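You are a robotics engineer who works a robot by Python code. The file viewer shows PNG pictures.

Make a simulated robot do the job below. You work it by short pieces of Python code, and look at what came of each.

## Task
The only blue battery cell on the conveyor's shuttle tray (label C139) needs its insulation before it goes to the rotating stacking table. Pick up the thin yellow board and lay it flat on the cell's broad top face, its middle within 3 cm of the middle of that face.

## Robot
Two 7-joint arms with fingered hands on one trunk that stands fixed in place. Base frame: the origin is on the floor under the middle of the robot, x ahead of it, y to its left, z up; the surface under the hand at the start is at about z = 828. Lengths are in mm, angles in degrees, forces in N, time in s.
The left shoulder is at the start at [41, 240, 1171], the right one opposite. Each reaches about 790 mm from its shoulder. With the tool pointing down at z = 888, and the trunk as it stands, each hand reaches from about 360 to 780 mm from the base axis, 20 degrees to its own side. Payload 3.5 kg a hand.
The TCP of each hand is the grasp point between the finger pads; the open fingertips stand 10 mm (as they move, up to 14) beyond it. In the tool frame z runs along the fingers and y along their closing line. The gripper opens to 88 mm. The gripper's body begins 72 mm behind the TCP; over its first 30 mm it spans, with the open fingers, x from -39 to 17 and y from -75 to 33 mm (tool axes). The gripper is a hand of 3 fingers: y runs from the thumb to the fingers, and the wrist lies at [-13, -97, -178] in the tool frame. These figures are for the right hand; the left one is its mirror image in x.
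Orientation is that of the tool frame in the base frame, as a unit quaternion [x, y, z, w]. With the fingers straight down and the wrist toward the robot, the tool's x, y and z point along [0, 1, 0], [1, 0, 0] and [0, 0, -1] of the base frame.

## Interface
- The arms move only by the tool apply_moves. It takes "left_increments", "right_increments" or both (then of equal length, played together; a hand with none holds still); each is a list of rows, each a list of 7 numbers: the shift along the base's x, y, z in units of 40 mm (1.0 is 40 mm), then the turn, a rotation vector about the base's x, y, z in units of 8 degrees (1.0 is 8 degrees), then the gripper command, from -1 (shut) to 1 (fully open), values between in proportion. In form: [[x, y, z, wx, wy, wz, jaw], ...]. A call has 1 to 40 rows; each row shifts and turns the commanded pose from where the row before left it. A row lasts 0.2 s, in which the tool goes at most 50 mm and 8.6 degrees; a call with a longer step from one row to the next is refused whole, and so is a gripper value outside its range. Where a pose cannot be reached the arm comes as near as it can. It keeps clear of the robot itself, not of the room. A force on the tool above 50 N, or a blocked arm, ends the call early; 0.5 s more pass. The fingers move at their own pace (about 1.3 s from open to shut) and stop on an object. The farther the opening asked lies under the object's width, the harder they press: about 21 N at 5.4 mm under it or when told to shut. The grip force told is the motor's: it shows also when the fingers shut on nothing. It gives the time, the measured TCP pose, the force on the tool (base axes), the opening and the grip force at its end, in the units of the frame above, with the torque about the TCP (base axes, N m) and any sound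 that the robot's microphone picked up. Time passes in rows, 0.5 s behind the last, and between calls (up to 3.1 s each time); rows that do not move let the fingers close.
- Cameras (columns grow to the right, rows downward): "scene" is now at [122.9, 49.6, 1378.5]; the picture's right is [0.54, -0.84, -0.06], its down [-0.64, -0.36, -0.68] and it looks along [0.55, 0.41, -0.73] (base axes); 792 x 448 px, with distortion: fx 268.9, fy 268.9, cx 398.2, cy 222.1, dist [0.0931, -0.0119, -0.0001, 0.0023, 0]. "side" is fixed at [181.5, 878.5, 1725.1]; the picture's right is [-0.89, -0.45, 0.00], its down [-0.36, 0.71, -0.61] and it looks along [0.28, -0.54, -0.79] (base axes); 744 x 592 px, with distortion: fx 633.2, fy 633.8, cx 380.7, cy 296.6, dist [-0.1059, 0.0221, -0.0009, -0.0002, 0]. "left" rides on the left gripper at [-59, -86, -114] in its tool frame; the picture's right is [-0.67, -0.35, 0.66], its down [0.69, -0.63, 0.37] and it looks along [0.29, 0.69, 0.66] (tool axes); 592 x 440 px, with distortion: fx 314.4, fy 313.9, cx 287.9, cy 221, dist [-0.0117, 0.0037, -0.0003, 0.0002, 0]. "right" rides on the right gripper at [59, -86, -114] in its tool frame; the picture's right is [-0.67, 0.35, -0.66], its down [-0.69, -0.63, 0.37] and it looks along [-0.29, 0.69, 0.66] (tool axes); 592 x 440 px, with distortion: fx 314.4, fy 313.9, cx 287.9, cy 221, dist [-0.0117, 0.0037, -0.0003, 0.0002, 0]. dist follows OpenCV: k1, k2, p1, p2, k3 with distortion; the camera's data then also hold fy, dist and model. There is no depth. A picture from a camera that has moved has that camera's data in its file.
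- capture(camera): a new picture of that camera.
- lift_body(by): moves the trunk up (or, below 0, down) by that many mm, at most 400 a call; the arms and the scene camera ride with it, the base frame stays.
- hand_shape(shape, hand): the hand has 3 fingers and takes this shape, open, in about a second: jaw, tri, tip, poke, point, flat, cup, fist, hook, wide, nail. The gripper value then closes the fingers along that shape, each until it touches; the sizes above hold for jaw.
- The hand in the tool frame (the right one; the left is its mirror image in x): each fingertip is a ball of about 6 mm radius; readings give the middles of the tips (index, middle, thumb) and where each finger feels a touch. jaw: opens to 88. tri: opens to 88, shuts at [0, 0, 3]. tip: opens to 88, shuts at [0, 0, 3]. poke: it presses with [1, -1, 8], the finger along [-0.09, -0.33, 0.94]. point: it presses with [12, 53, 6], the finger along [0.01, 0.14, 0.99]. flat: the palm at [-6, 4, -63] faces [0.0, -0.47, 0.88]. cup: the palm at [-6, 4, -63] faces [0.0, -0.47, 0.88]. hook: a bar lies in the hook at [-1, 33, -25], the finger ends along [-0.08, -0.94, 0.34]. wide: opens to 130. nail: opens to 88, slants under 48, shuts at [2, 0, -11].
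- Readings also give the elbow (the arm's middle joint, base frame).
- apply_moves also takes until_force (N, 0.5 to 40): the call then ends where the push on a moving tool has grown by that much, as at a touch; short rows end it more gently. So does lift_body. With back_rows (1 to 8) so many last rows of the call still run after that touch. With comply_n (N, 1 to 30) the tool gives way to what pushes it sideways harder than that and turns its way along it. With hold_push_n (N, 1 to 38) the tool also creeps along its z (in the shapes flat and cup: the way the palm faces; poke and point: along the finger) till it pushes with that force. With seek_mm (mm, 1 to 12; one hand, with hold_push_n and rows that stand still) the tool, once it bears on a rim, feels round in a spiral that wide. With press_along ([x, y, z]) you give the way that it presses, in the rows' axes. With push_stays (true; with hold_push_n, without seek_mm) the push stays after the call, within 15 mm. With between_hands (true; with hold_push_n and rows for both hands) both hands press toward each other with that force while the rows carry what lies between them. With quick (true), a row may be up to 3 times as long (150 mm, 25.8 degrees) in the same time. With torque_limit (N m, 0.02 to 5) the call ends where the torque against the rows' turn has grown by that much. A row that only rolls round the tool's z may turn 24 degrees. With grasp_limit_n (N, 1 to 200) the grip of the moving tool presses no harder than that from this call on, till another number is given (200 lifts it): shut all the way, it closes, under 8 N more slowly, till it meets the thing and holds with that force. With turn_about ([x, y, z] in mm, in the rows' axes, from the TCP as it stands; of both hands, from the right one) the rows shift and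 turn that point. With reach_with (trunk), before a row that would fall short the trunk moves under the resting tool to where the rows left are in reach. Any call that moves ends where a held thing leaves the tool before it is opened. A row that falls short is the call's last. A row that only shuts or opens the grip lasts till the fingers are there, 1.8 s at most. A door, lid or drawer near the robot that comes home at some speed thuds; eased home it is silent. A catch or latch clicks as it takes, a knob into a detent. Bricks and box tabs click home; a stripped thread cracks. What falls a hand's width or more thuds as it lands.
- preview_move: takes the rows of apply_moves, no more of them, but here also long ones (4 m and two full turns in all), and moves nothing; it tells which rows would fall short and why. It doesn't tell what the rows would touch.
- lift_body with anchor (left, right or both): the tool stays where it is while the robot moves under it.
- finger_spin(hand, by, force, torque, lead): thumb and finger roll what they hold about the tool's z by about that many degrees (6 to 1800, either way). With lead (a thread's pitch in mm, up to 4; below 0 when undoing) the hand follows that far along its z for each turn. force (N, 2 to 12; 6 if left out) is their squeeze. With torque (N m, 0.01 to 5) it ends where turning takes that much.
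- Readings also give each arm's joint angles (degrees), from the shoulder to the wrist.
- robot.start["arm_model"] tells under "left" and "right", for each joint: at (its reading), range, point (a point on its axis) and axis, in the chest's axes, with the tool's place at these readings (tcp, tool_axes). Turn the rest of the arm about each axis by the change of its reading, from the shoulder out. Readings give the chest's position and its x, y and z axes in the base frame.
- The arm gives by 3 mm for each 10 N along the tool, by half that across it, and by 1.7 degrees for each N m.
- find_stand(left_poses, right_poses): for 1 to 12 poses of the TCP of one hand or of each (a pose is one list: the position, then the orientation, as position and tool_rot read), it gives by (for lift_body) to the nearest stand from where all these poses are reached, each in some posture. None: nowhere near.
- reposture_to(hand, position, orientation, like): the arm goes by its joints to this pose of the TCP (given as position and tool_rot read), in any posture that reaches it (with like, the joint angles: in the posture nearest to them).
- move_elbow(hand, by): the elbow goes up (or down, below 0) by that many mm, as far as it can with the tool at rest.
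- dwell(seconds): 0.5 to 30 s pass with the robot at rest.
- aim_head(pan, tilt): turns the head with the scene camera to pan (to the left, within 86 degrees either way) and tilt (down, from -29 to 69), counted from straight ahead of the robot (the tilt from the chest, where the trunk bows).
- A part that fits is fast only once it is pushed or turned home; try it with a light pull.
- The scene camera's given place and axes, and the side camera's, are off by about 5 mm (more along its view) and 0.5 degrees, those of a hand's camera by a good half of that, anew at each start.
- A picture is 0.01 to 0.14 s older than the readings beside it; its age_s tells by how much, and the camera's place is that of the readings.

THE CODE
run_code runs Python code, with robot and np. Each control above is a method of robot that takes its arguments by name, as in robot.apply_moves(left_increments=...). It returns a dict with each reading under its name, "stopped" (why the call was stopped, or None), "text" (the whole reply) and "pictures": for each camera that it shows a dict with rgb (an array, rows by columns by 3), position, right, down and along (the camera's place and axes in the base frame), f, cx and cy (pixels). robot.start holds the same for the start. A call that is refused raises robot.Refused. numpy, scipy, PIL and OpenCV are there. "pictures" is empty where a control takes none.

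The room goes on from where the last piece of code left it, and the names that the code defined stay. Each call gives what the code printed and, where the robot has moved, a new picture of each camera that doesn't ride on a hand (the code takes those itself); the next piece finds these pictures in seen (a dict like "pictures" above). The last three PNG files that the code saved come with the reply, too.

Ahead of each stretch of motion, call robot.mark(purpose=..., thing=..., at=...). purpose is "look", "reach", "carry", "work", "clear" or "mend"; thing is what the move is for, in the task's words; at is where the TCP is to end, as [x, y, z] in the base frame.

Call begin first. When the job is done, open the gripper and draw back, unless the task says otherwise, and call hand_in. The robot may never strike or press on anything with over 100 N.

Request:
begin()

```text
The code runs in /workdir/runs/start0.
time: 0.0
left_position: [353.0, 435.8, 1191.1]
left_tool_rot: [0.708, 0.706, 0.0, 0.001]
left_ft_force: [-0.4, -0.3, -0.3]
left_torque: [0.01, 0.0, 0.02]
left_width: 87.4
left_grip_force: 0.0
left_shape: jaw
left_fingertips: [[-4.7, 49.5, 1.7], [8.5, 50.0, 3.4], [0.2, -49.4, 0.5]]
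left_joint angles: [-7.4, 89.7, 55.7, 116.7, 131.7, -115.1, 63.3]
left_elbow: [49.4, 540.8, 1188.6]
right_position: [462.1, 68.0, 1139.5]
right_tool_rot: [0.707, 0.707, 0.0, 0.0]
right_ft_force: [-1.0, -0.5, 0.2]
right_torque: [-0.02, 0.01, 0.0]
right_width: 87.4
right_grip_force: 0.0
right_shape: jaw
right_fingertips: [[4.4, 49.3, 1.9], [-9.0, 49.4, 3.6], [0.6, -50.1, 1.9]]
right_joint angles: [130.7, 32.6, -92.5, 97.5, -118.7, 88.9, -112.0]
right_elbow: [307.2, -222.8, 1372.9]
trunk travel left (down, up): [-250.0, 205.0]
chest position: [4.3, 3.3, 1173.4]
chest axes: [[0.9935, -0.0004, -0.1138], [0.0002, 1.0, -0.0019], [0.1138, 0.0018, 0.9935]]
head pan, tilt: [33.0, 41.7]
at 0 s; pictures: scene, side
```

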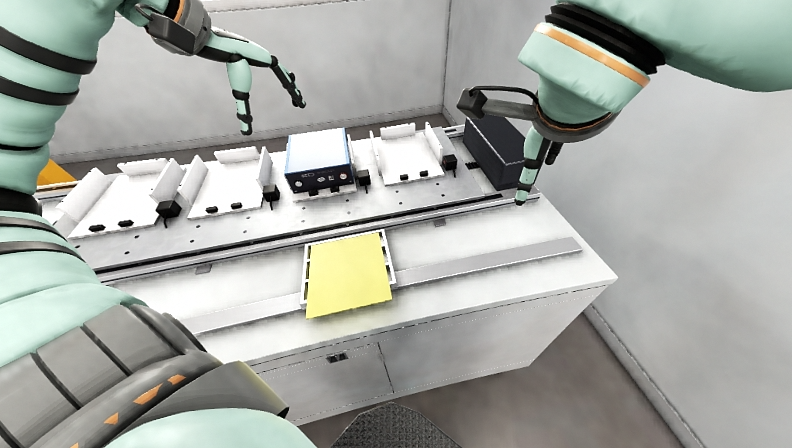

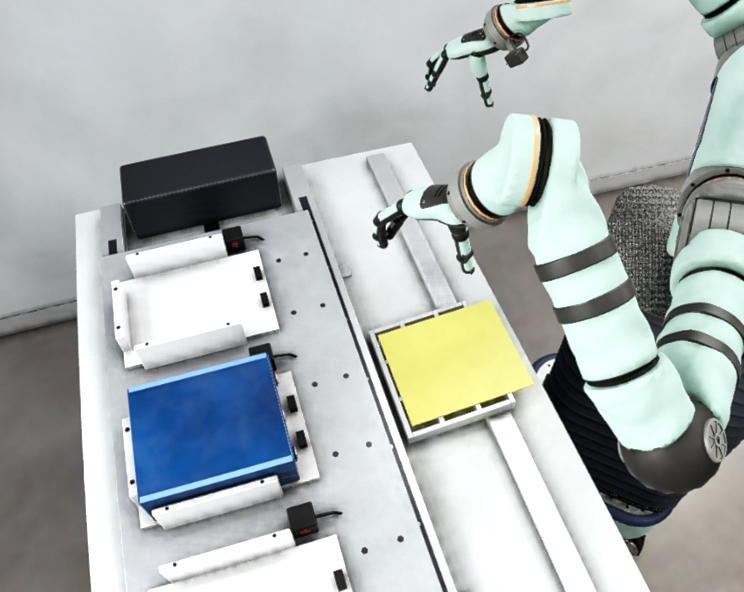

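```python
import cv2, json
from PIL import Image
print(robot.start.keys())
P0 = robot.start["pictures"]
for k,v in P0.items():
    print(k, {a:b for a,b in v.items() if a!='rgb'})
pl = robot.capture(camera="left"); pr = robot.capture(camera="right")
print(pl['text'])
PL=pl['pictures']['left']; PR=pr['pictures']['right']
def crop(p, x0,y0,x1,y1, s, name):
    im = Image.fromarray(np.asarray(p['rgb']).astype(np.uint8)).crop((x0,y0,x1,y1)).resize(((x1-x0)*s,(y1-y0)*s), Image.BICUBIC)
    im.save(name)
crop(P0['scene'],260,110,440,330,5,'a.png')
crop(P0['side'],350,280,560,460,5,'b.png')
Image.fromarray(np.hstack([PL['rgb'],PR['rgb']]).astype(np.uint8)).save('c.png')
print(json.dumps(robot.start['arm_model']))
```

```text
dict_keys(['stopped', 'text', 'time', 'left_position', 'left_tool_rot', 'left_ft_force', 'left_torque', 'left_width', 'left_grip_force', 'left_shape', 'left_fingertips', 'left_joint angles', 'left_elbow', 'right_position', 'right_tool_rot', 'right_ft_force', 'right_torque', 'right_width', 'right_grip_force', 'right_shape', 'right_fingertips', 'right_joint angles', 'right_elbow', 'trunk travel left (down, up)', 'chest position', 'chest axes', 'head pan, tilt', 'pictures', 'arm_model'])
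scene {'position': array([ 122.9,   49.6, 1378.5]), 'right': array([ 0.5406, -0.8391, -0.0604]), 'down': array([-0.6395, -0.3632, -0.6776]), 'along': array([ 0.5466,  0.405 , -0.7329]), 'f': 268.9, 'cx': 398.2, 'cy': 222.1, 'fy': 268.9, 'dist': array([ 0.0931, -0.0119, -0.0001,  0.0023,  0.    ]), 'model': 'radial', 'age_s': 0.04}
right {'position': array([ 376.9,  126.1, 1251.9]), 'right': array([ 0.3496, -0.6691,  0.6559]), 'down': array([-0.6299, -0.686 , -0.3641]), 'along': array([ 0.6935, -0.2858, -0.6613]), 'f': 314.4, 'cx': 287.9, 'cy': 221.0, 'fy': 313.9, 'dist': array([-0.0117,  0.0037, -0.0003,  0.0002,  0.    ]), 'model': 'radial', 'age_s': 0.051}
left {'position': array([ 267.2,  377.6, 1304.5]), 'right': array([-0.3498, -0.6699, -0.6548]), 'down': array([-0.6281,  0.6864, -0.3666]), 'along': array([ 0.6951,  0.283 , -0.6609]), 'f': 314.4, 'cx': 287.9, 'cy': 221.0, 'fy': 313.9, 'dist': array([-0.0117,  0.0037, -0.0003,  0.0002,  0.    ]), 'model': 'radial', 'age_s': 0.04}
side {'position': array([ 181.5,  878.5, 1725.1]), 'right': array([-0.8912, -0.4535,  0.    ]), 'down': array([-0.3604,  0.7083, -0.607 ]), 'along': array([ 0.2753, -0.541 , -0.7947]), 'f': 633.2, 'cx': 380.7, 'cy': 296.6, 'fy': 633.8, 'dist': array([-0.1059,  0.0221, -0.0009, -0.0002,  0.    ]), 'model': 'radial', 'age_s': 0.115}
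taken
{"left": {"at": [-7.4, 89.73, 55.65, 116.75, 131.72, -115.12, 63.33], "range": [[-66.0, 170.0], [-23.0, 147.0], [-147.0, 147.0], [2.0, 144.0], [-164.0, 164.0], [-164.0, 164.0], [-172.0, 172.0]], "point": [[37.3, 170.8, 1.3], [34.7, 238.2, 1.6], [31.2, 328.4, 1.5], [42.1, 539.8, 23.1], [105.1, 526.9, 94.3], [222.9, 444.0, 224.8], [260.9, 444.1, 185.0]], "axis": [[0.0008, -0.9548, -0.2973], [0.9919, 0.0385, -0.1208], [0.0388, -0.9992, 0.0006], [0.7509, 0.0288, -0.6598], [-0.6063, 0.4264, -0.6713], [-0.9053, -0.3876, -0.1737], [-0.6903, -0.0024, 0.7235]], "slides": [false, false, false, false, false, false, false], "tcp": [339.8, 431.9, 59.3], "tool_axes": [[0.0004, 1.0, 0.0037], [0.9933, -0.0009, 0.1159], [0.1159, 0.0036, -0.9933]]}, "right": {"at": [130.75, 32.58, -92.48, 97.55, -118.73, 88.91, -112.04], "range": [[-66.0, 170.0], [-23.0, 147.0], [-147.0, 147.0], [2.0, 144.0], [-164.0, 164.0], [-164.0, 164.0], [-172.0, 172.0]], "point": [[37.4, -175.2, 0.7], [52.4, -232.9, 32.0], [118.3, -239.1, 93.6], [278.5, -225.8, 232.8], [312.3, -136.1, 230.1], [337.9, 51.1, 184.2], [375.8, 51.2, 144.3]], "axis": [[-0.0004, -0.9559, 0.2937], [0.6543, -0.2224, -0.7228], [0.729, -0.0687, 0.6811], [-0.645, 0.2642, 0.717], [0.1315, 0.9627, -0.2364], [-0.2373, 0.3274, -0.9146], [0.689, 0.0025, -0.7248]], "slides": [false, false, false, false, false, false, false], "tcp": [454.4, 64.3, 18.6], "tool_axes": [[-0.0007, 1.0, 0.0029], [0.9935, 0.0003, 0.1141], [0.1141, 0.0029, -0.9935]]}}
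at 0 s; pictures: a.png, b.png, c.png
```

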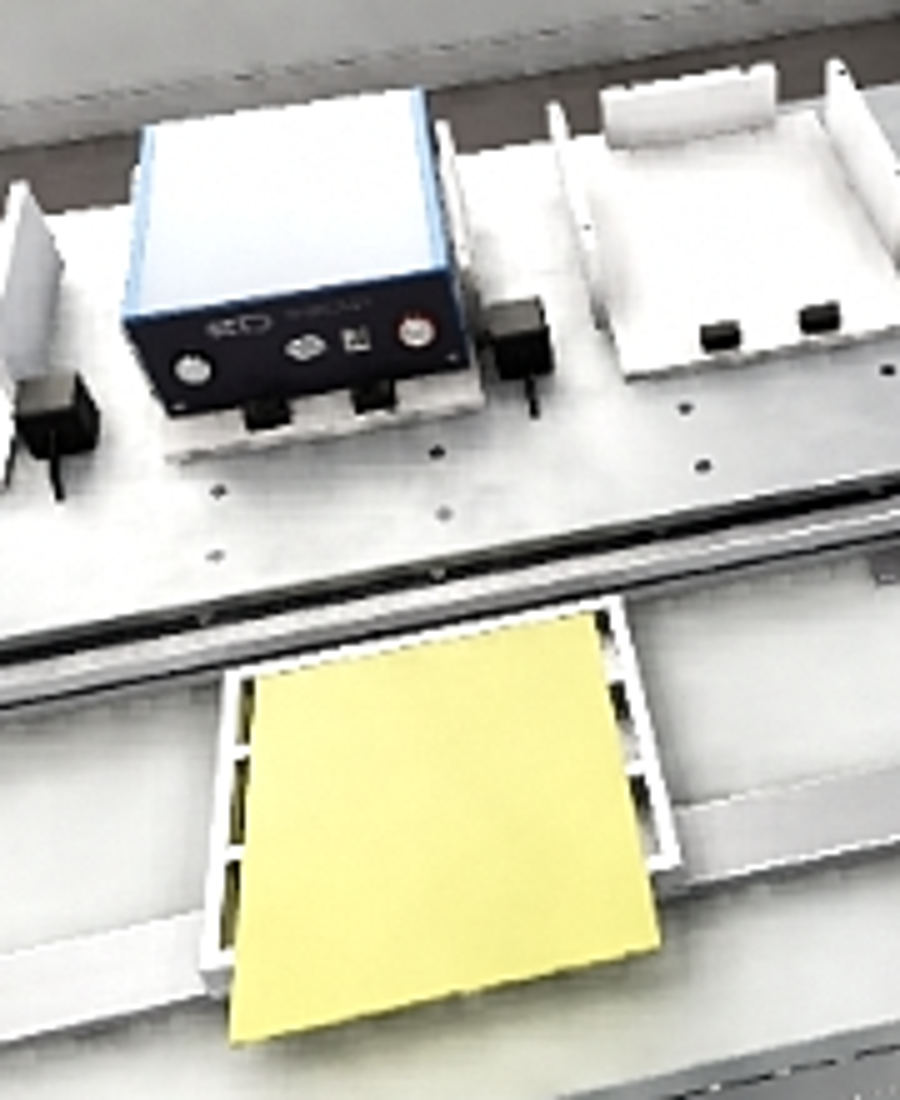

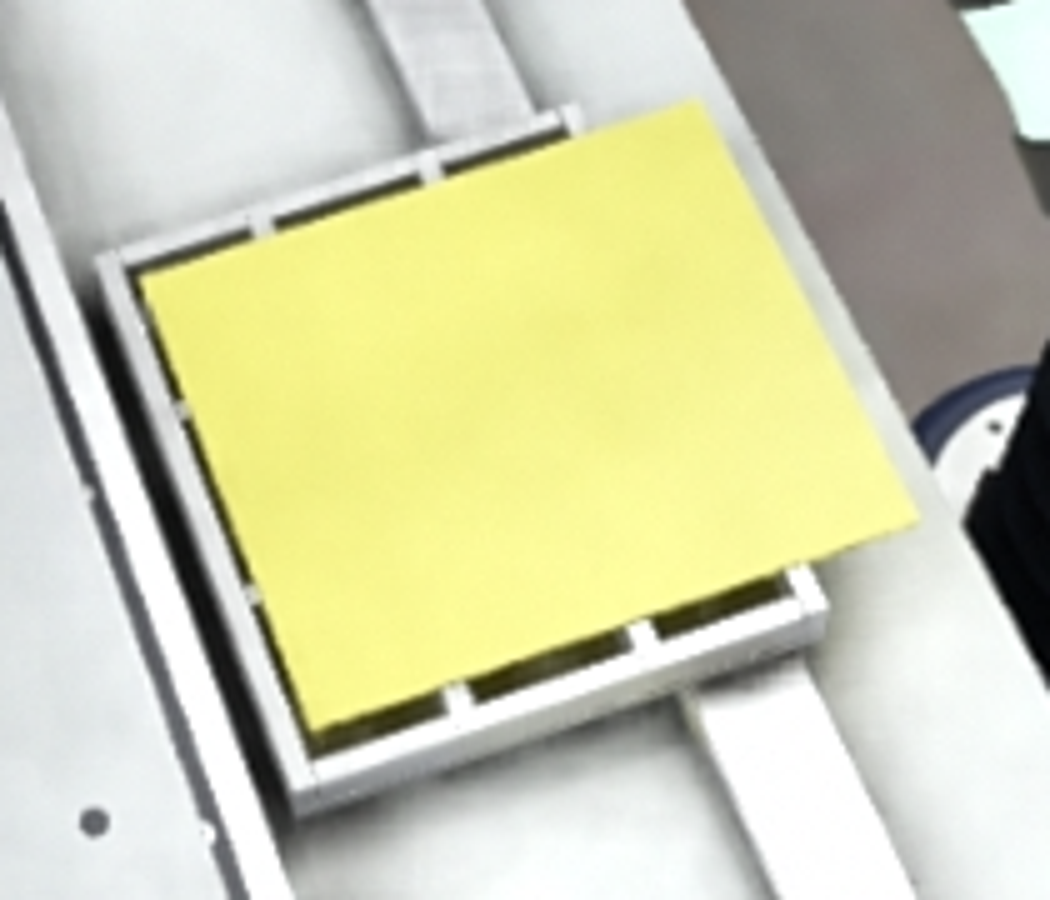

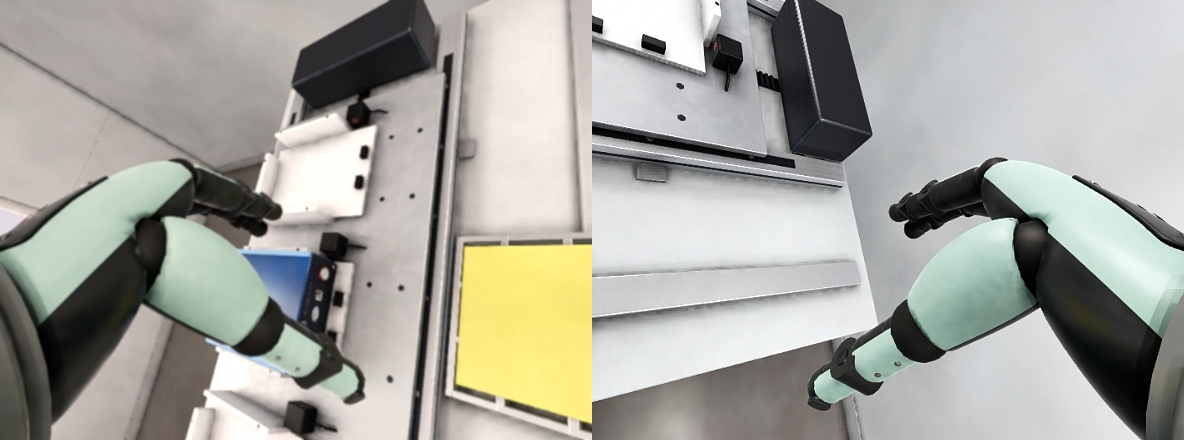

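```python
from scipy.spatial.transform import Rotation as Rot
from scipy.optimize import least_squares
def K(p): return np.array([[p['f'],0,p['cx']],[0,p.get('fy',p['f']),p['cy']],[0,0,1.]])
def Rc(p): 
    M=np.array([p['right'],p['down'],p['along']],float)
    u,s,vt=np.linalg.svd(M); return u@vt
def ray(p,uv):
    n=cv2.undistortPointsIter(np.array([[uv]],float),K(p),np.array(p['dist'],float),None,None,(3,100,1e-9))[0,0]
    d=Rc(p).T@np.array([n[0],n[1],1.]); return np.array(p['position'],float), d/np.linalg.norm(d)
def proj(p,X):
    X=np.atleast_2d(np.array(X,float)); Xc=(X-p['position'])@Rc(p).T
    uv,_=cv2.projectPoints(Xc,np.zeros(3),np.zeros(3),K(p),np.array(p['dist'],float)); return uv[:,0]
def tri(obs):
    A=np.zeros((3,3));b=np.zeros(3);rs=[]
    for p,uv in obs:
        o,d=ray(p,uv);M=np.eye(3)-np.outer(d,d);A+=M;b+=M@o;rs.append((o,M))
    X=np.linalg.solve(A,b); return X,[round(float(np.linalg.norm(M@(X-o))),1) for o,M in rs]
def onz(p,uv,z):
    o,d=ray(p,uv);return o+d*(z-o[2])/d[2]
np.set_printoptions(precision=1,suppress=True)
S=P0['scene'];D=P0['side']
ca=lambda x,y:(260+x/5-0.5,110+y/5-0.5)
cb=lambda x,y:(350+x/5-0.5,280+y/5-0.5)
pts={'bFL':(ca(256,679),cb(313,733)),'bFR':(ca(594,612),cb(139,277)),'bNR':(ca(660,945),cb(699,98)),'bNL':(ca(229,1044),cb(920,520)),
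'fFL':(ca(225,670),cb(294,795)),'fFR':(ca(620,595),cb(97,258)),'fNR':(ca(681,862),cb(572,103)),'fNL':(ca(200,970),cb(829,606))}
for k,(a,b) in pts.items(): print(k,*tri([(S,a),(D,b)]))
crop(D,110,330,330,540,5,'a.png')
crop(PL,400,200,592,440,4,'b.png')
crop(PL,200,210,400,400,5,'c.png')
```

```text
bFL [332.8 483.6 859.1] [3.6, 3.6]
bFR [452.6 361.7 860.4] [2.4, 2.4]
bNR [311.3 224.5 880.2] [2.1, 2.1]
bNL [192.8 345.3 879.2] [3.1, 3.1]
fFL [329.8 503.4 856.9] [3.8, 3.8]
fFR [470.2 358.8 856.9] [3.1, 3.1]
fNR [350.  240.3 872.8] [2.0, 2.0]
fNL [208.5 382.1 873. ] [3.7, 3.7]
at 0 s; pictures: a.png, b.png, c.png
```

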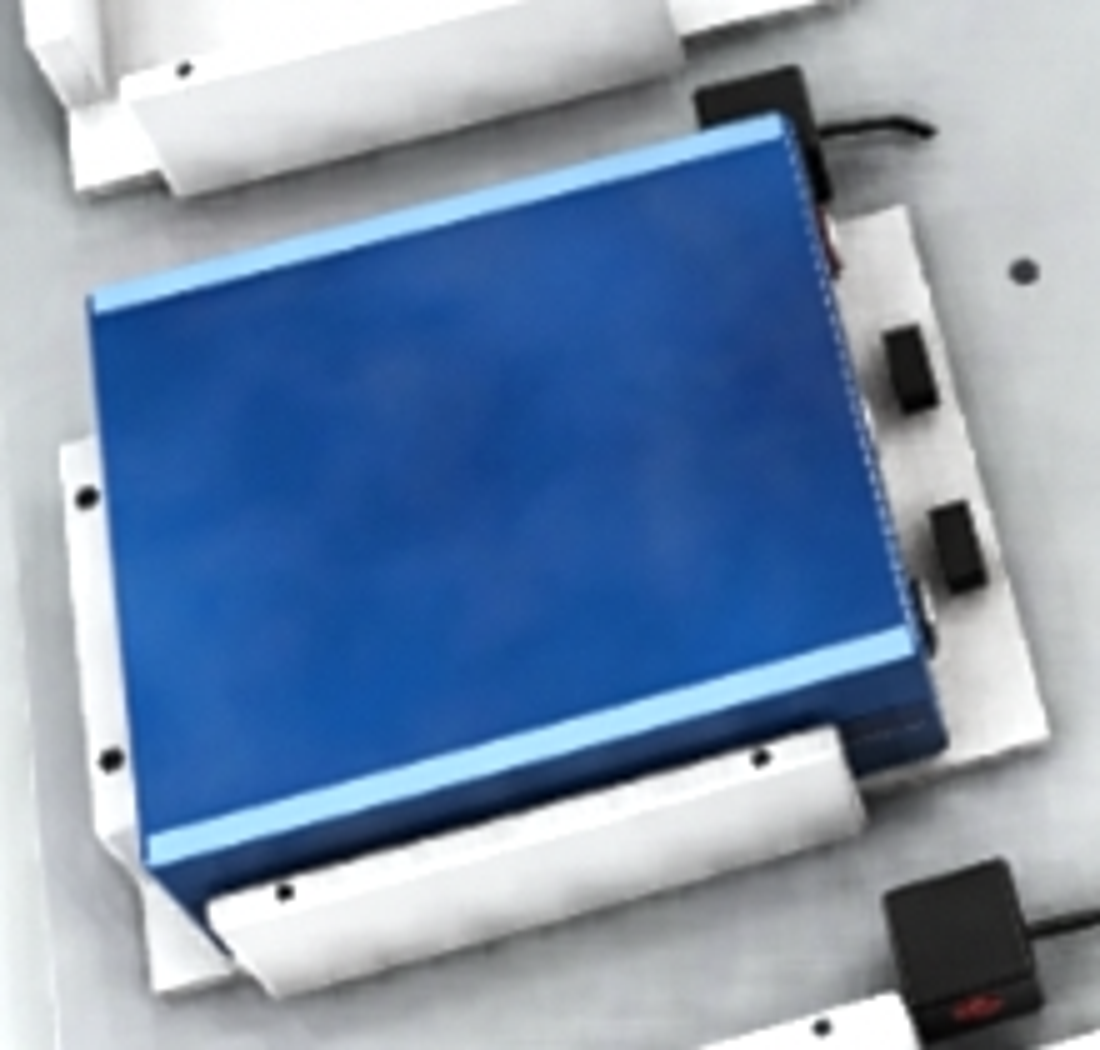

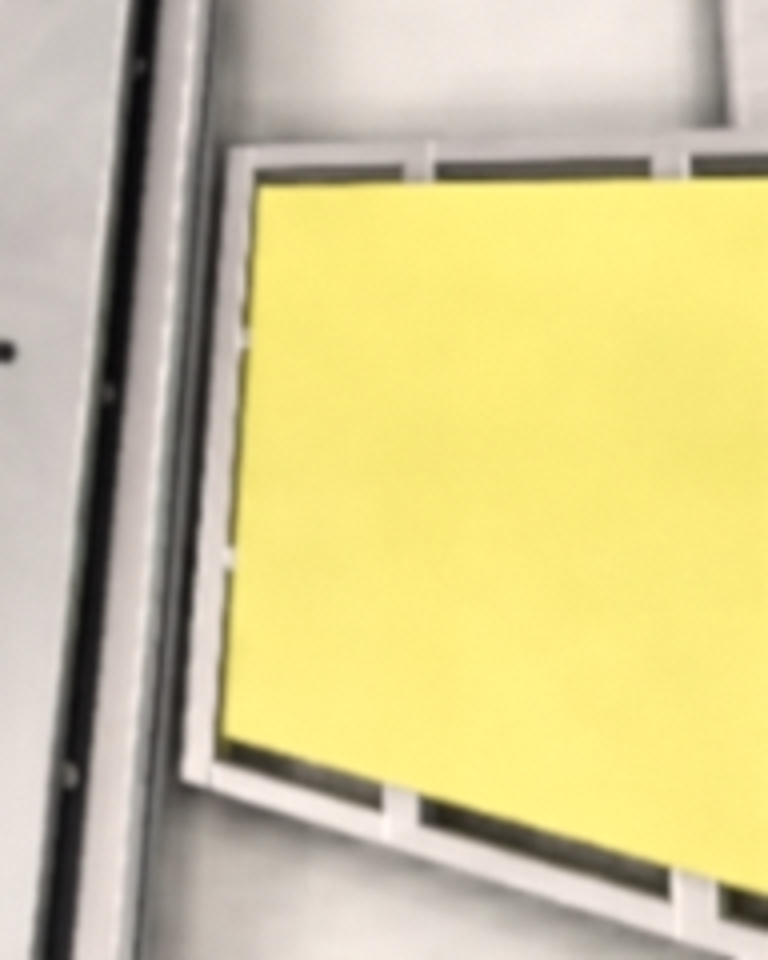

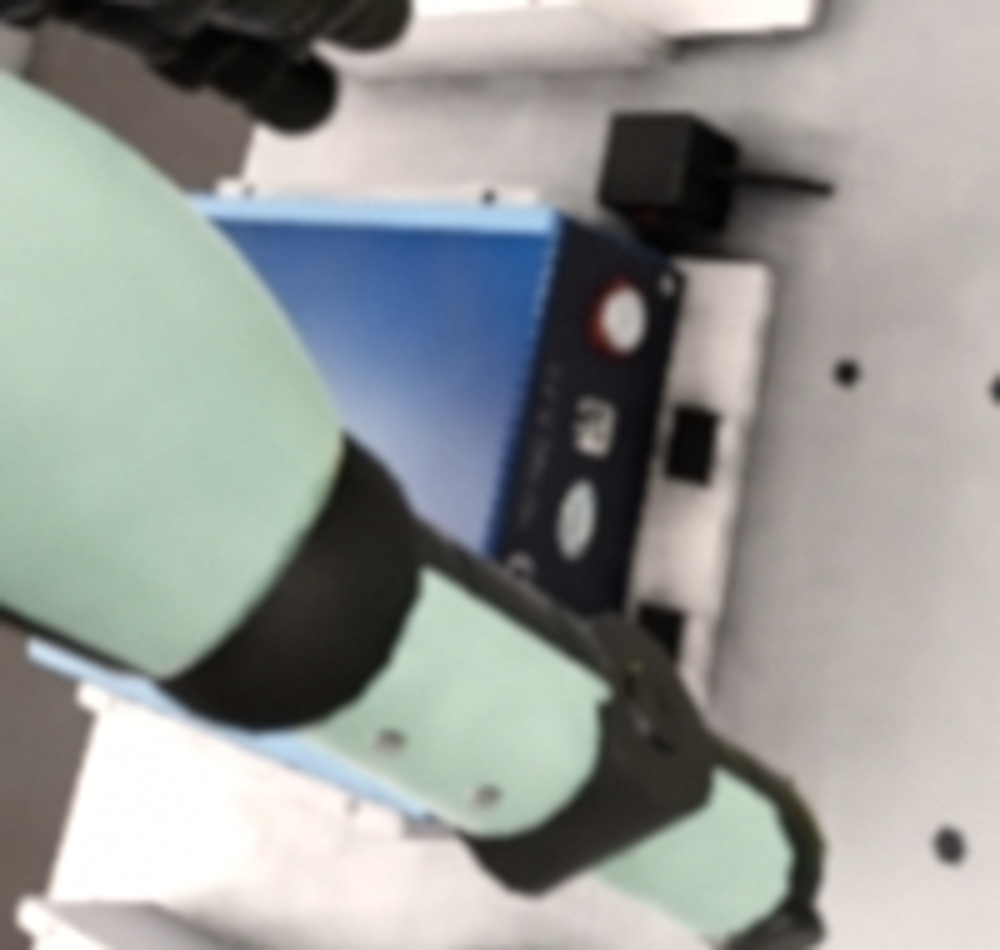

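```python
cd=lambda x,y:(110+x/5-0.5,330+y/5-0.5)
cl=lambda x,y:(400+x/4-0.5,200+y/4-0.5)
cl2=lambda x,y:(200+x/5-0.5,210+y/5-0.5)
cp={'cFL':[(S,ca(144,127)),(D,cd(143,868)),(PL,cl2(27,657))],'cFR':[(S,ca(425,87)),(D,cd(87,297))],'cNR':[(S,ca(455,268)),(D,cd(790,112)),(PL,cl2(560,207))],'cNL':[(S,ca(122,320)),(D,cd(920,652))],
'bFL':[(S,ca(256,679)),(D,cb(313,733)),(PL,cl(224,736))],'bFR':[(S,ca(594,612)),(D,cb(139,277)),(PL,cl(259,185))],
'fFL':[(S,ca(225,670)),(D,cb(294,795)),(PL,cl(183,780))],'fFR':[(S,ca(620,595)),(D,cb(97,258)),(PL,cl(229,148))],
'h1':[(S,ca(437,452)),(D,cd(1024,271)),(PL,cl2(847,373))],
}
for k,o in cp.items(): print(k,*tri(o))
crop(S,200,110,640,400,3,'a.png')
crop(D,240,130,600,480,3,'b.png')
crop(PR,0,0,330,420,3,'c.png')
```

```text
cFL [574.1 781.2 955.1] [4.3, 2.5, 1.9]
cFR [697.1 658.3 954.1] [4.5, 4.5]
cNR [552.8 515.9 955. ] [4.7, 4.2, 1.5]
cNL [431.7 640.1 955.3] [3.4, 3.4]
bFL [333.3 483.  858.8] [3.2, 4.1, 1.4]
bFR [453.4 361.5 860.7] [1.5, 3.3, 1.8]
fFL [330.2 502.3 856.3] [3.6, 4.3, 1.9]
fFR [471.2 358.8 857.3] [2.2, 4.1, 1.9]
h1 [492.6 495.5 878.2] [2.7, 3.2, 0.8]
at 0 s; pictures: a.png, b.png, c.png
```

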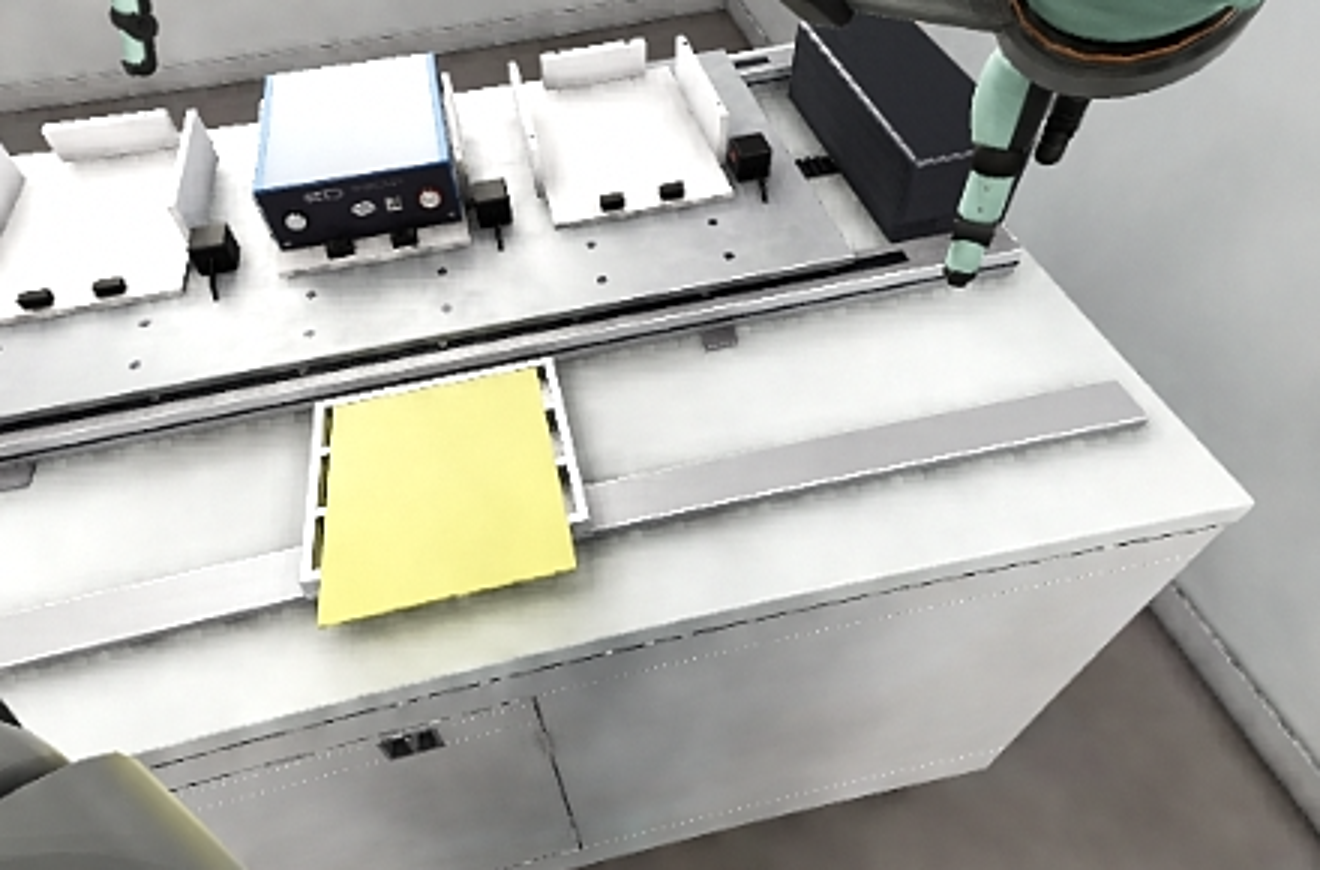

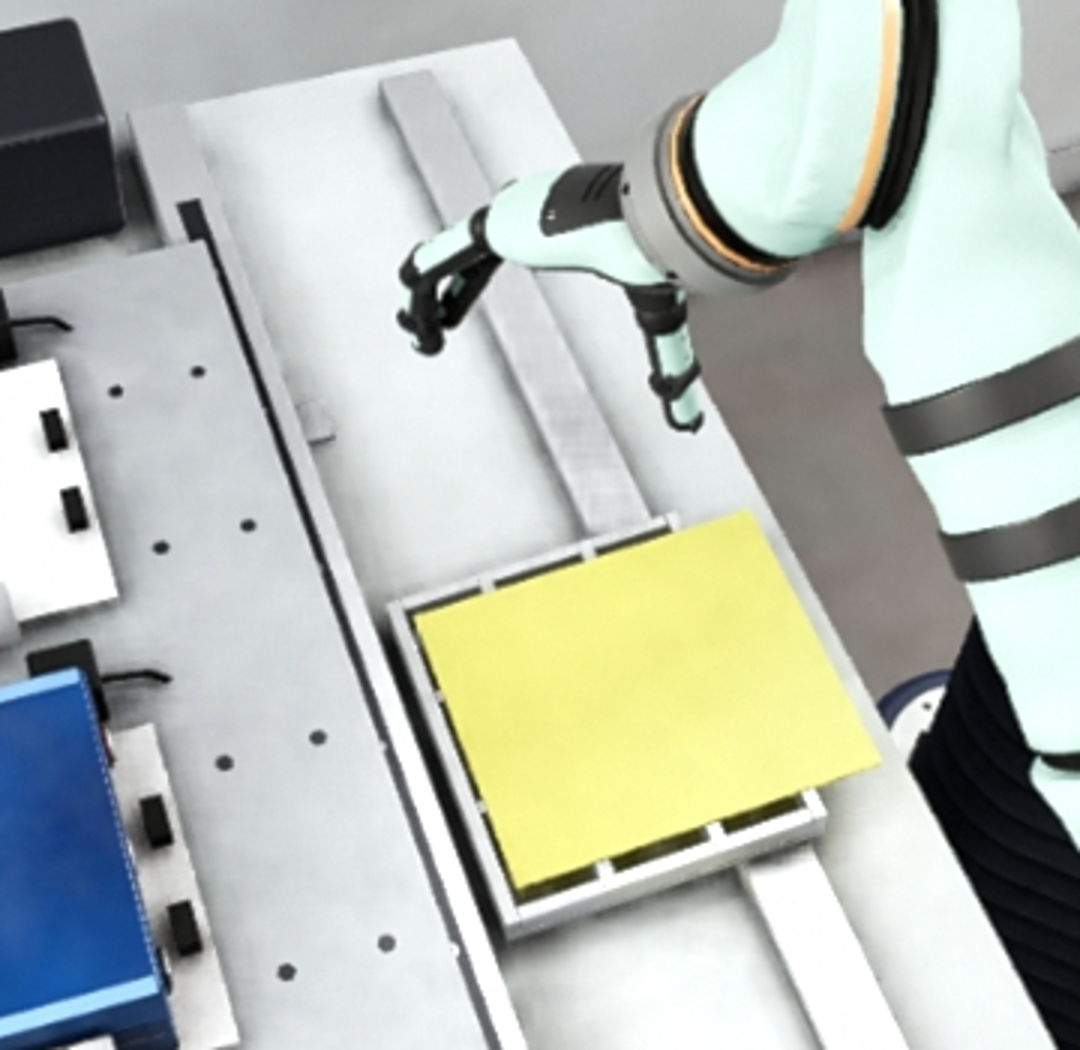

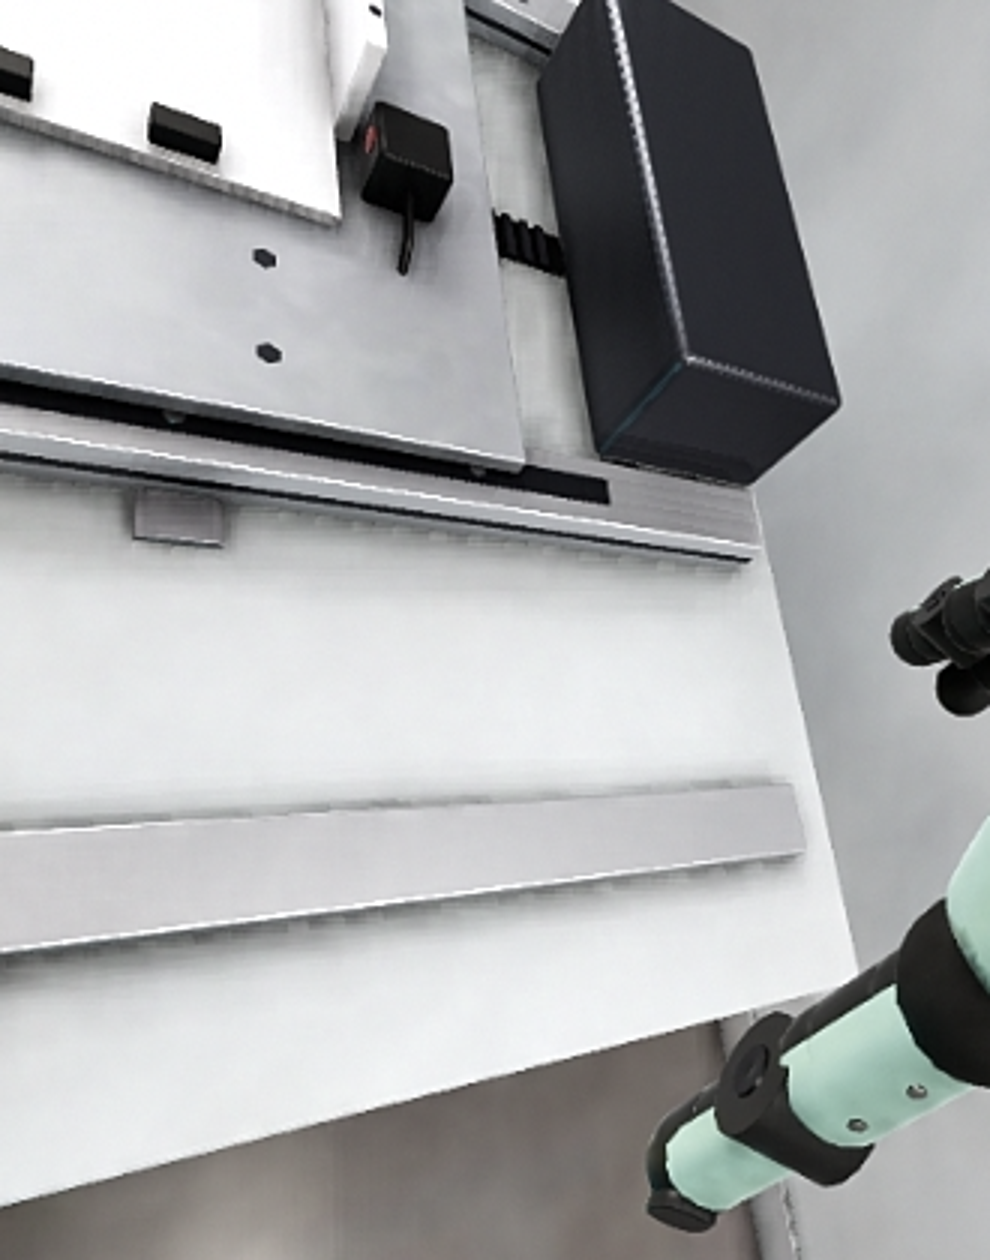

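```python
s3=lambda x,y:(200+x/3-0.5,110+y/3-0.5)
d3=lambda x,y:(240+x/3-0.5,130+y/3-0.5)
r3=lambda x,y:(x/3-0.5,y/3-0.5)
def dark(p,uv,r=4):
    g=np.asarray(p['rgb']).astype(float).mean(2);x,y=int(round(uv[0])),int(round(uv[1]))
    w=g[y-r:y+r+1,x-r:x+r+1];bg=np.median(w);m=np.clip(bg-w-0.3*(bg-w.min()),0,None)
    yy,xx=np.mgrid[y-r:y+r+1,x-r:x+r+1];return (float((m*xx).sum()/m.sum()),float((m*yy).sum()/m.sum()))
cams={'S':S,'D':D,'L':PL,'R':PR}
H={'h1':dict(S=s3(442,271),D=d3(224,763),L=(369,284)),'h2':dict(S=s3(446,308),D=d3(318,738),L=(401,288)),
'h3':dict(S=s3(311,294),D=d3(287,971),L=(390,379)),'h4':dict(S=s3(309,333),D=d3(387,943)),
'h5':dict(S=s3(591,245),D=d3(161,548),L=(382,199)),'h6':dict(S=s3(601,279),D=d3(248,525),L=(411,196)),
'h7':dict(S=s3(712,222),D=d3(116,391),L=(391,137),R=r3(264,257)),'h8':dict(S=s3(728,256),D=d3(198,372),L=(420,130),R=r3(269,353))}
OB={k:{c:dark(cams[c],uv,6 if c=='R' else 4) for c,uv in v.items()} for k,v in H.items()}
OB.update({'tc':dict(S=s3(1253,503),D=d3(515,39)),'s1':dict(S=s3(1117,380),D=d3(379,79),R=r3(790,785)),'s2':dict(S=s3(1147,419),D=d3(431,70),R=r3(804,851)),
'bNR':dict(S=ca(660,945),D=cb(699,98)),'bNL':dict(S=ca(229,1044),D=cb(920,520)),'fNR':dict(S=ca(681,862),D=cb(572,103)),'fNL':dict(S=ca(200,970),D=cb(829,606))})
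for k,o in cp.items():
    if k!='h1': OB[k]={[n for n in cams if cams[n] is p][0]:uv for p,uv in o}
def adj(p,x):
    q=dict(p);R=Rot.from_rotvec(np.radians(x[3:6])).as_matrix()
    q['position']=np.array(p['position'])+x[:3]
    for a in('right','down','along'):q[a]=R@np.array(p[a])
    return q
names=list(OB);cn=list(cams)
X0=np.array([tri([(cams[c],uv) for c,uv in OB[k].items()])[0] for k in names])
st=robot.start
def toolR(q): return Rot.from_quat(q).as_matrix()
def res(x):
    cs={c:adj(cams[c],x[6*i:6*i+6]) for i,c in enumerate(cn)};X=x[24:].reshape(-1,3);r=[]
    for i,c in enumerate(cn):
        sp,sr=(4,0.4) if c in'SD' else (2.2,0.25)
        r+=list(x[6*i:6*i+3]/sp)+list(x[6*i+3:6*i+6]/sr)
    for k,Xk in zip(names,X):
        for c,uv in OB[k].items(): r+=list((proj(cs[c],Xk)[0]-uv)/(0.3 if k[0]=='h' else 0.7))
    Z=dict(zip(names,X[:,2]))
    zh=np.array([Z[k] for k in H]);r+=list((zh-zh.mean())/0.3)
    zc=np.array([Z[k] for k in names if k[0]=='c']);r+=list((zc-zc.mean())/0.7)
    r.append((Z['tc']-828)/2)
    return np.array(r)
sol=least_squares(res,np.r_[np.zeros(24),X0.ravel()])
print(sol.cost,len(sol.fun));print(np.round(sol.x[:24].reshape(4,6),2).tolist())
W=dict(zip(names,sol.x[24:].reshape(-1,3)))
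for k in names:print(k,W[k])
CX={c:sol.x[6*i:6*i+6] for i,c in enumerate(cn)}
Sa,Da=adj(S,CX['S']),adj(D,CX['D'])
for a,b in[('bFL','bFR'),('bNL','bNR'),('bFL','bNL'),('bFR','bNR'),('cFL','cFR'),('cNL','cNR'),('cFL','cNL'),('cFR','cNR'),('fFL','fNL'),('fFR','fNR'),('h8','h4')]:
    d=W[a]-W[b];print(a,b,round(np.linalg.norm(d),1),round(np.degrees(np.arctan2(d[1],d[0])),1),round(np.degrees(np.arcsin(d[2]/np.linalg.norm(d))),1))
```

```text
2215.503937110511 163
[[-1.03, -3.2, 4.18, -0.74, 0.16, 1.01], [-7.7, -17.75, 6.82, 0.5, 0.44, 1.49], [3.85, 3.61, 1.88, 1.07, 0.9, -2.02], [-1.21, 2.73, -2.72, -0.07, 0.17, 0.67]]
h1 [490.6 496.  874.6]
h2 [455.7 461.8 874.7]
h3 [390.2 566.4 871.1]
h4 [365.8 539.8 873.8]
h5 [590.3 395.2 873.7]
h6 [555.1 360.4 873.8]
h7 [674.  310.4 873.3]
h8 [639.  275.1 873.2]
tc [ 636.9 -141.1  825.9]
s1 [695.8 -42.  835.8]
s2 [668.  -68.7 835.7]
bNR [310.7 218.4 879.5]
bNL [188.8 335.7 881.1]
fNR [349.3 235.  871.6]
fNL [203.6 372.6 874.4]
cFL [569.5 778.9 954.2]
cFR [685.5 661.5 953.7]
cNR [548.9 515.3 954.7]
cNL [422.  635.3 954. ]
bFL [330.6 485.5 867.7]
bFR [449.7 363.9 862.1]
fFL [327.7 504.3 865.1]
fFR [467.3 361.1 858.2]
bFL bFR 170.3 134.4 1.9
bNL bNR 169.2 136.1 0.5
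bFL bNL 206.8 46.6 -3.7
bFR bNR 201.9 46.3 -4.9
cFL cFR 165.1 134.7 0.2
cNL cNR 174.6 136.6 -0.2
cFL cNL 205.9 44.2 0.1
cFR cNR 200.1 46.9 -0.3
fFL fNL 181.2 46.7 -2.9
fFR fNR 173.2 46.9 -4.4
h8 h4 380.4 -44.1 -0.1
at 0 s; pictures: none, as the robot has not moved
```

```python
sol=least_squares(res,np.r_[np.zeros(24),X0.ravel()],loss='cauchy')
W=dict(zip(names,sol.x[24:].reshape(-1,3)))
CX={c:sol.x[6*i:6*i+6] for i,c in enumerate(cn)}
print(np.round(sol.x[:24].reshape(4,6),2).tolist())
for k in names:
    print(k,W[k],{c:np.round(proj(adj(cams[c],CX[c]),W[k])[0]-uv,1).tolist() for c,uv in OB[k].items()})
for a,b in[('bFL','bFR'),('bNL','bNR'),('bFL','bNL'),('bFR','bNR'),('cFL','cFR'),('cNL','cNR'),('cFL','cNL'),('cFR','cNR'),('fFL','fNL'),('fFR','fNR'),('h8','h4')]:
    d=W[a]-W[b];print(a,b,round(np.linalg.norm(d),1),round(np.degrees(np.arctan2(d[1],d[0])),1),round(np.degrees(np.arcsin(d[2]/np.linalg.norm(d))),1))
```

```text
[[-0.13, -6.07, 3.31, -0.23, 0.13, 0.41], [1.32, -0.15, -0.29, 0.02, -0.15, 0.11], [-0.13, -0.25, -0.1, 0.1, 0.07, -0.28], [-0.19, 1.03, -0.26, 0.16, 0.03, 0.02]]
h1 [495.4 495.7 873.1] {'S': [0.1, 0.1], 'D': [0.0, -0.0], 'L': [-0.0, 0.0]}
h2 [460.  460.5 873.1] {'S': [-0.0, -0.0], 'D': [0.1, 0.0], 'L': [-0.1, -0.0]}
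h3 [410.9 580.7 873.1] {'S': [-0.5, 0.6], 'D': [-0.1, -0.1], 'L': [-33.3, -10.8]}
h4 [375.3 545.7 873. ] {'S': [-0.1, -0.1], 'D': [0.0, -0.0]}
h5 [596.4 394.3 873.1] {'S': [0.1, -0.2], 'D': [0.0, 0.1], 'L': [0.0, -0.0]}
h6 [561.  358.9 873.1] {'S': [0.1, 0.0], 'D': [0.0, 0.1], 'L': [-0.1, -0.0]}
h7 [681.2 308.8 873.1] {'S': [0.1, 0.1], 'D': [-0.1, 0.0], 'L': [0.0, 0.0], 'R': [-0.0, 0.0]}
h8 [645.7 273.4 873.1] {'S': [-0.0, 0.0], 'D': [0.0, -0.0], 'L': [-0.0, 0.0], 'R': [0.0, -0.0]}
tc [ 632.3 -143.6  827.9] {'S': [-0.1, 0.0], 'D': [-0.0, -0.1]}
s1 [692.9 -44.9 840.3] {'S': [-0.2, 0.1], 'D': [0.0, 0.0], 'R': [0.2, -0.0]}
s2 [664.8 -71.1 840. ] {'S': [0.3, -0.2], 'D': [-0.0, -0.1], 'R': [-0.5, 0.0]}
bNR [314.7 220.7 873.4] {'S': [0.1, -0.2], 'D': [0.1, 0.1]}
bNL [194.  342.3 873. ] {'S': [0.2, -0.2], 'D': [0.2, 0.1]}
fNR [353.8 236.9 866.2] {'S': [0.1, -0.2], 'D': [0.1, 0.1]}
fNL [209.7 379.6 867. ] {'S': [-0.1, 0.1], 'D': [-0.1, -0.0]}
cFL [576.3 782.6 952.4] {'S': [0.2, -0.0], 'D': [0.2, 0.2], 'L': [-0.2, -0.3]}
cFR [697.9 660.5 952.4] {'S': [-0.9, 0.2], 'D': [-0.1, -0.2]}
cNR [554.3 516.9 952.5] {'S': [-1.3, 0.2], 'D': [-0.4, -0.1], 'L': [0.4, 0.1]}
cNL [433.1 640.7 952.3] {'S': [-0.1, -0.2], 'D': [0.0, -0.0]}
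bFL [334.6 483.  854.2] {'S': [-0.2, -0.1], 'D': [-0.1, 0.0], 'L': [0.2, -0.1]}
bFR [456.5 360.4 855.1] {'S': [0.0, -0.2], 'D': [-0.1, 0.0], 'L': [0.1, 0.0]}
fFL [331.5 502.3 851.2] {'S': [-0.0, 0.2], 'D': [-0.1, -0.1], 'L': [-0.0, 0.1]}
fFR [474.5 357.8 851.6] {'S': [-0.2, -0.0], 'D': [-0.6, -0.2], 'L': [0.3, 0.1]}
bFL bFR 172.9 134.8 -0.3
bNL bNR 171.4 134.8 -0.1
bFL bNL 199.8 45.0 -5.4
bFR bNR 199.9 44.6 -5.2
cFL cFR 172.4 134.9 0.0
cNL cNR 173.3 134.4 -0.0
cFL cNL 201.6 44.7 0.0
cFR cNR 203.1 45.0 -0.0
fFL fNL 173.6 45.2 -5.2
fFR fNR 171.5 45.1 -4.9
h8 h4 383.8 -45.2 0.0
at 0 s; pictures: none, as the robot has not moved
```

```python
del OB['h3']['L']
sol=least_squares(res,sol.x,loss='soft_l1')
W=dict(zip(names,sol.x[24:].reshape(-1,3)))
CX={c:sol.x[6*i:6*i+6] for i,c in enumerate(cn)}
Sa,Da,La,Ra=[adj(cams[c],CX[c]) for c in 'SDLR']
crop(S,120,0,330,150,6,'a.png')
crop(D,360,150,520,290,7,'b.png')
crop(PL,0,130,400,440,3,'c.png')
Rl=toolR(st['left_tool_rot']);pl0=np.array(st['left_position'])
for t in st['left_fingertips']:
    X=pl0+Rl@np.array(t);print(X,(proj(Sa,X)[0]+.5-[120,0])*6,(proj(Da,X)[0]+.5-[360,150])*7,(proj(La,X)[0]+.5-[0,130])*3)
print({k:W[k] for k in W if k[0] in 'bcf'})
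```

```text
[ 402.5  431.  1189.5] [1089.2  627.9] [206.1 599.8] [822.8 244.3]
[ 403.   444.2 1187.8] [1058.8  623. ] [166.8 658.9] [785.  291.6]
[ 303.6  436.1 1190.5] [762.7 782.5] [752.6 826.8] [1046.1  748.3]
{'bNR': array([314.6, 221.2, 873.7]), 'bNL': array([194. , 342.6, 873.2]), 'fNR': array([353.7, 237.3, 866.5]), 'fNL': array([209.7, 379.9, 867.1]), 'cFL': array([576.1, 782.7, 952.3]), 'cFR': array([697.9, 660.5, 952.1]), 'cNR': array([554.3, 517. , 952.3]), 'cNL': array([433. , 640.8, 952.2]), 'bFL': array([334.5, 483.2, 854.2]), 'bFR': array([456.4, 360.7, 855.3]), 'fFL': array([331.4, 502.5, 851.3]), 'fFR': array([474.2, 358.1, 851.9])}
at 0 s; pictures: a.png, b.png, c.png
```

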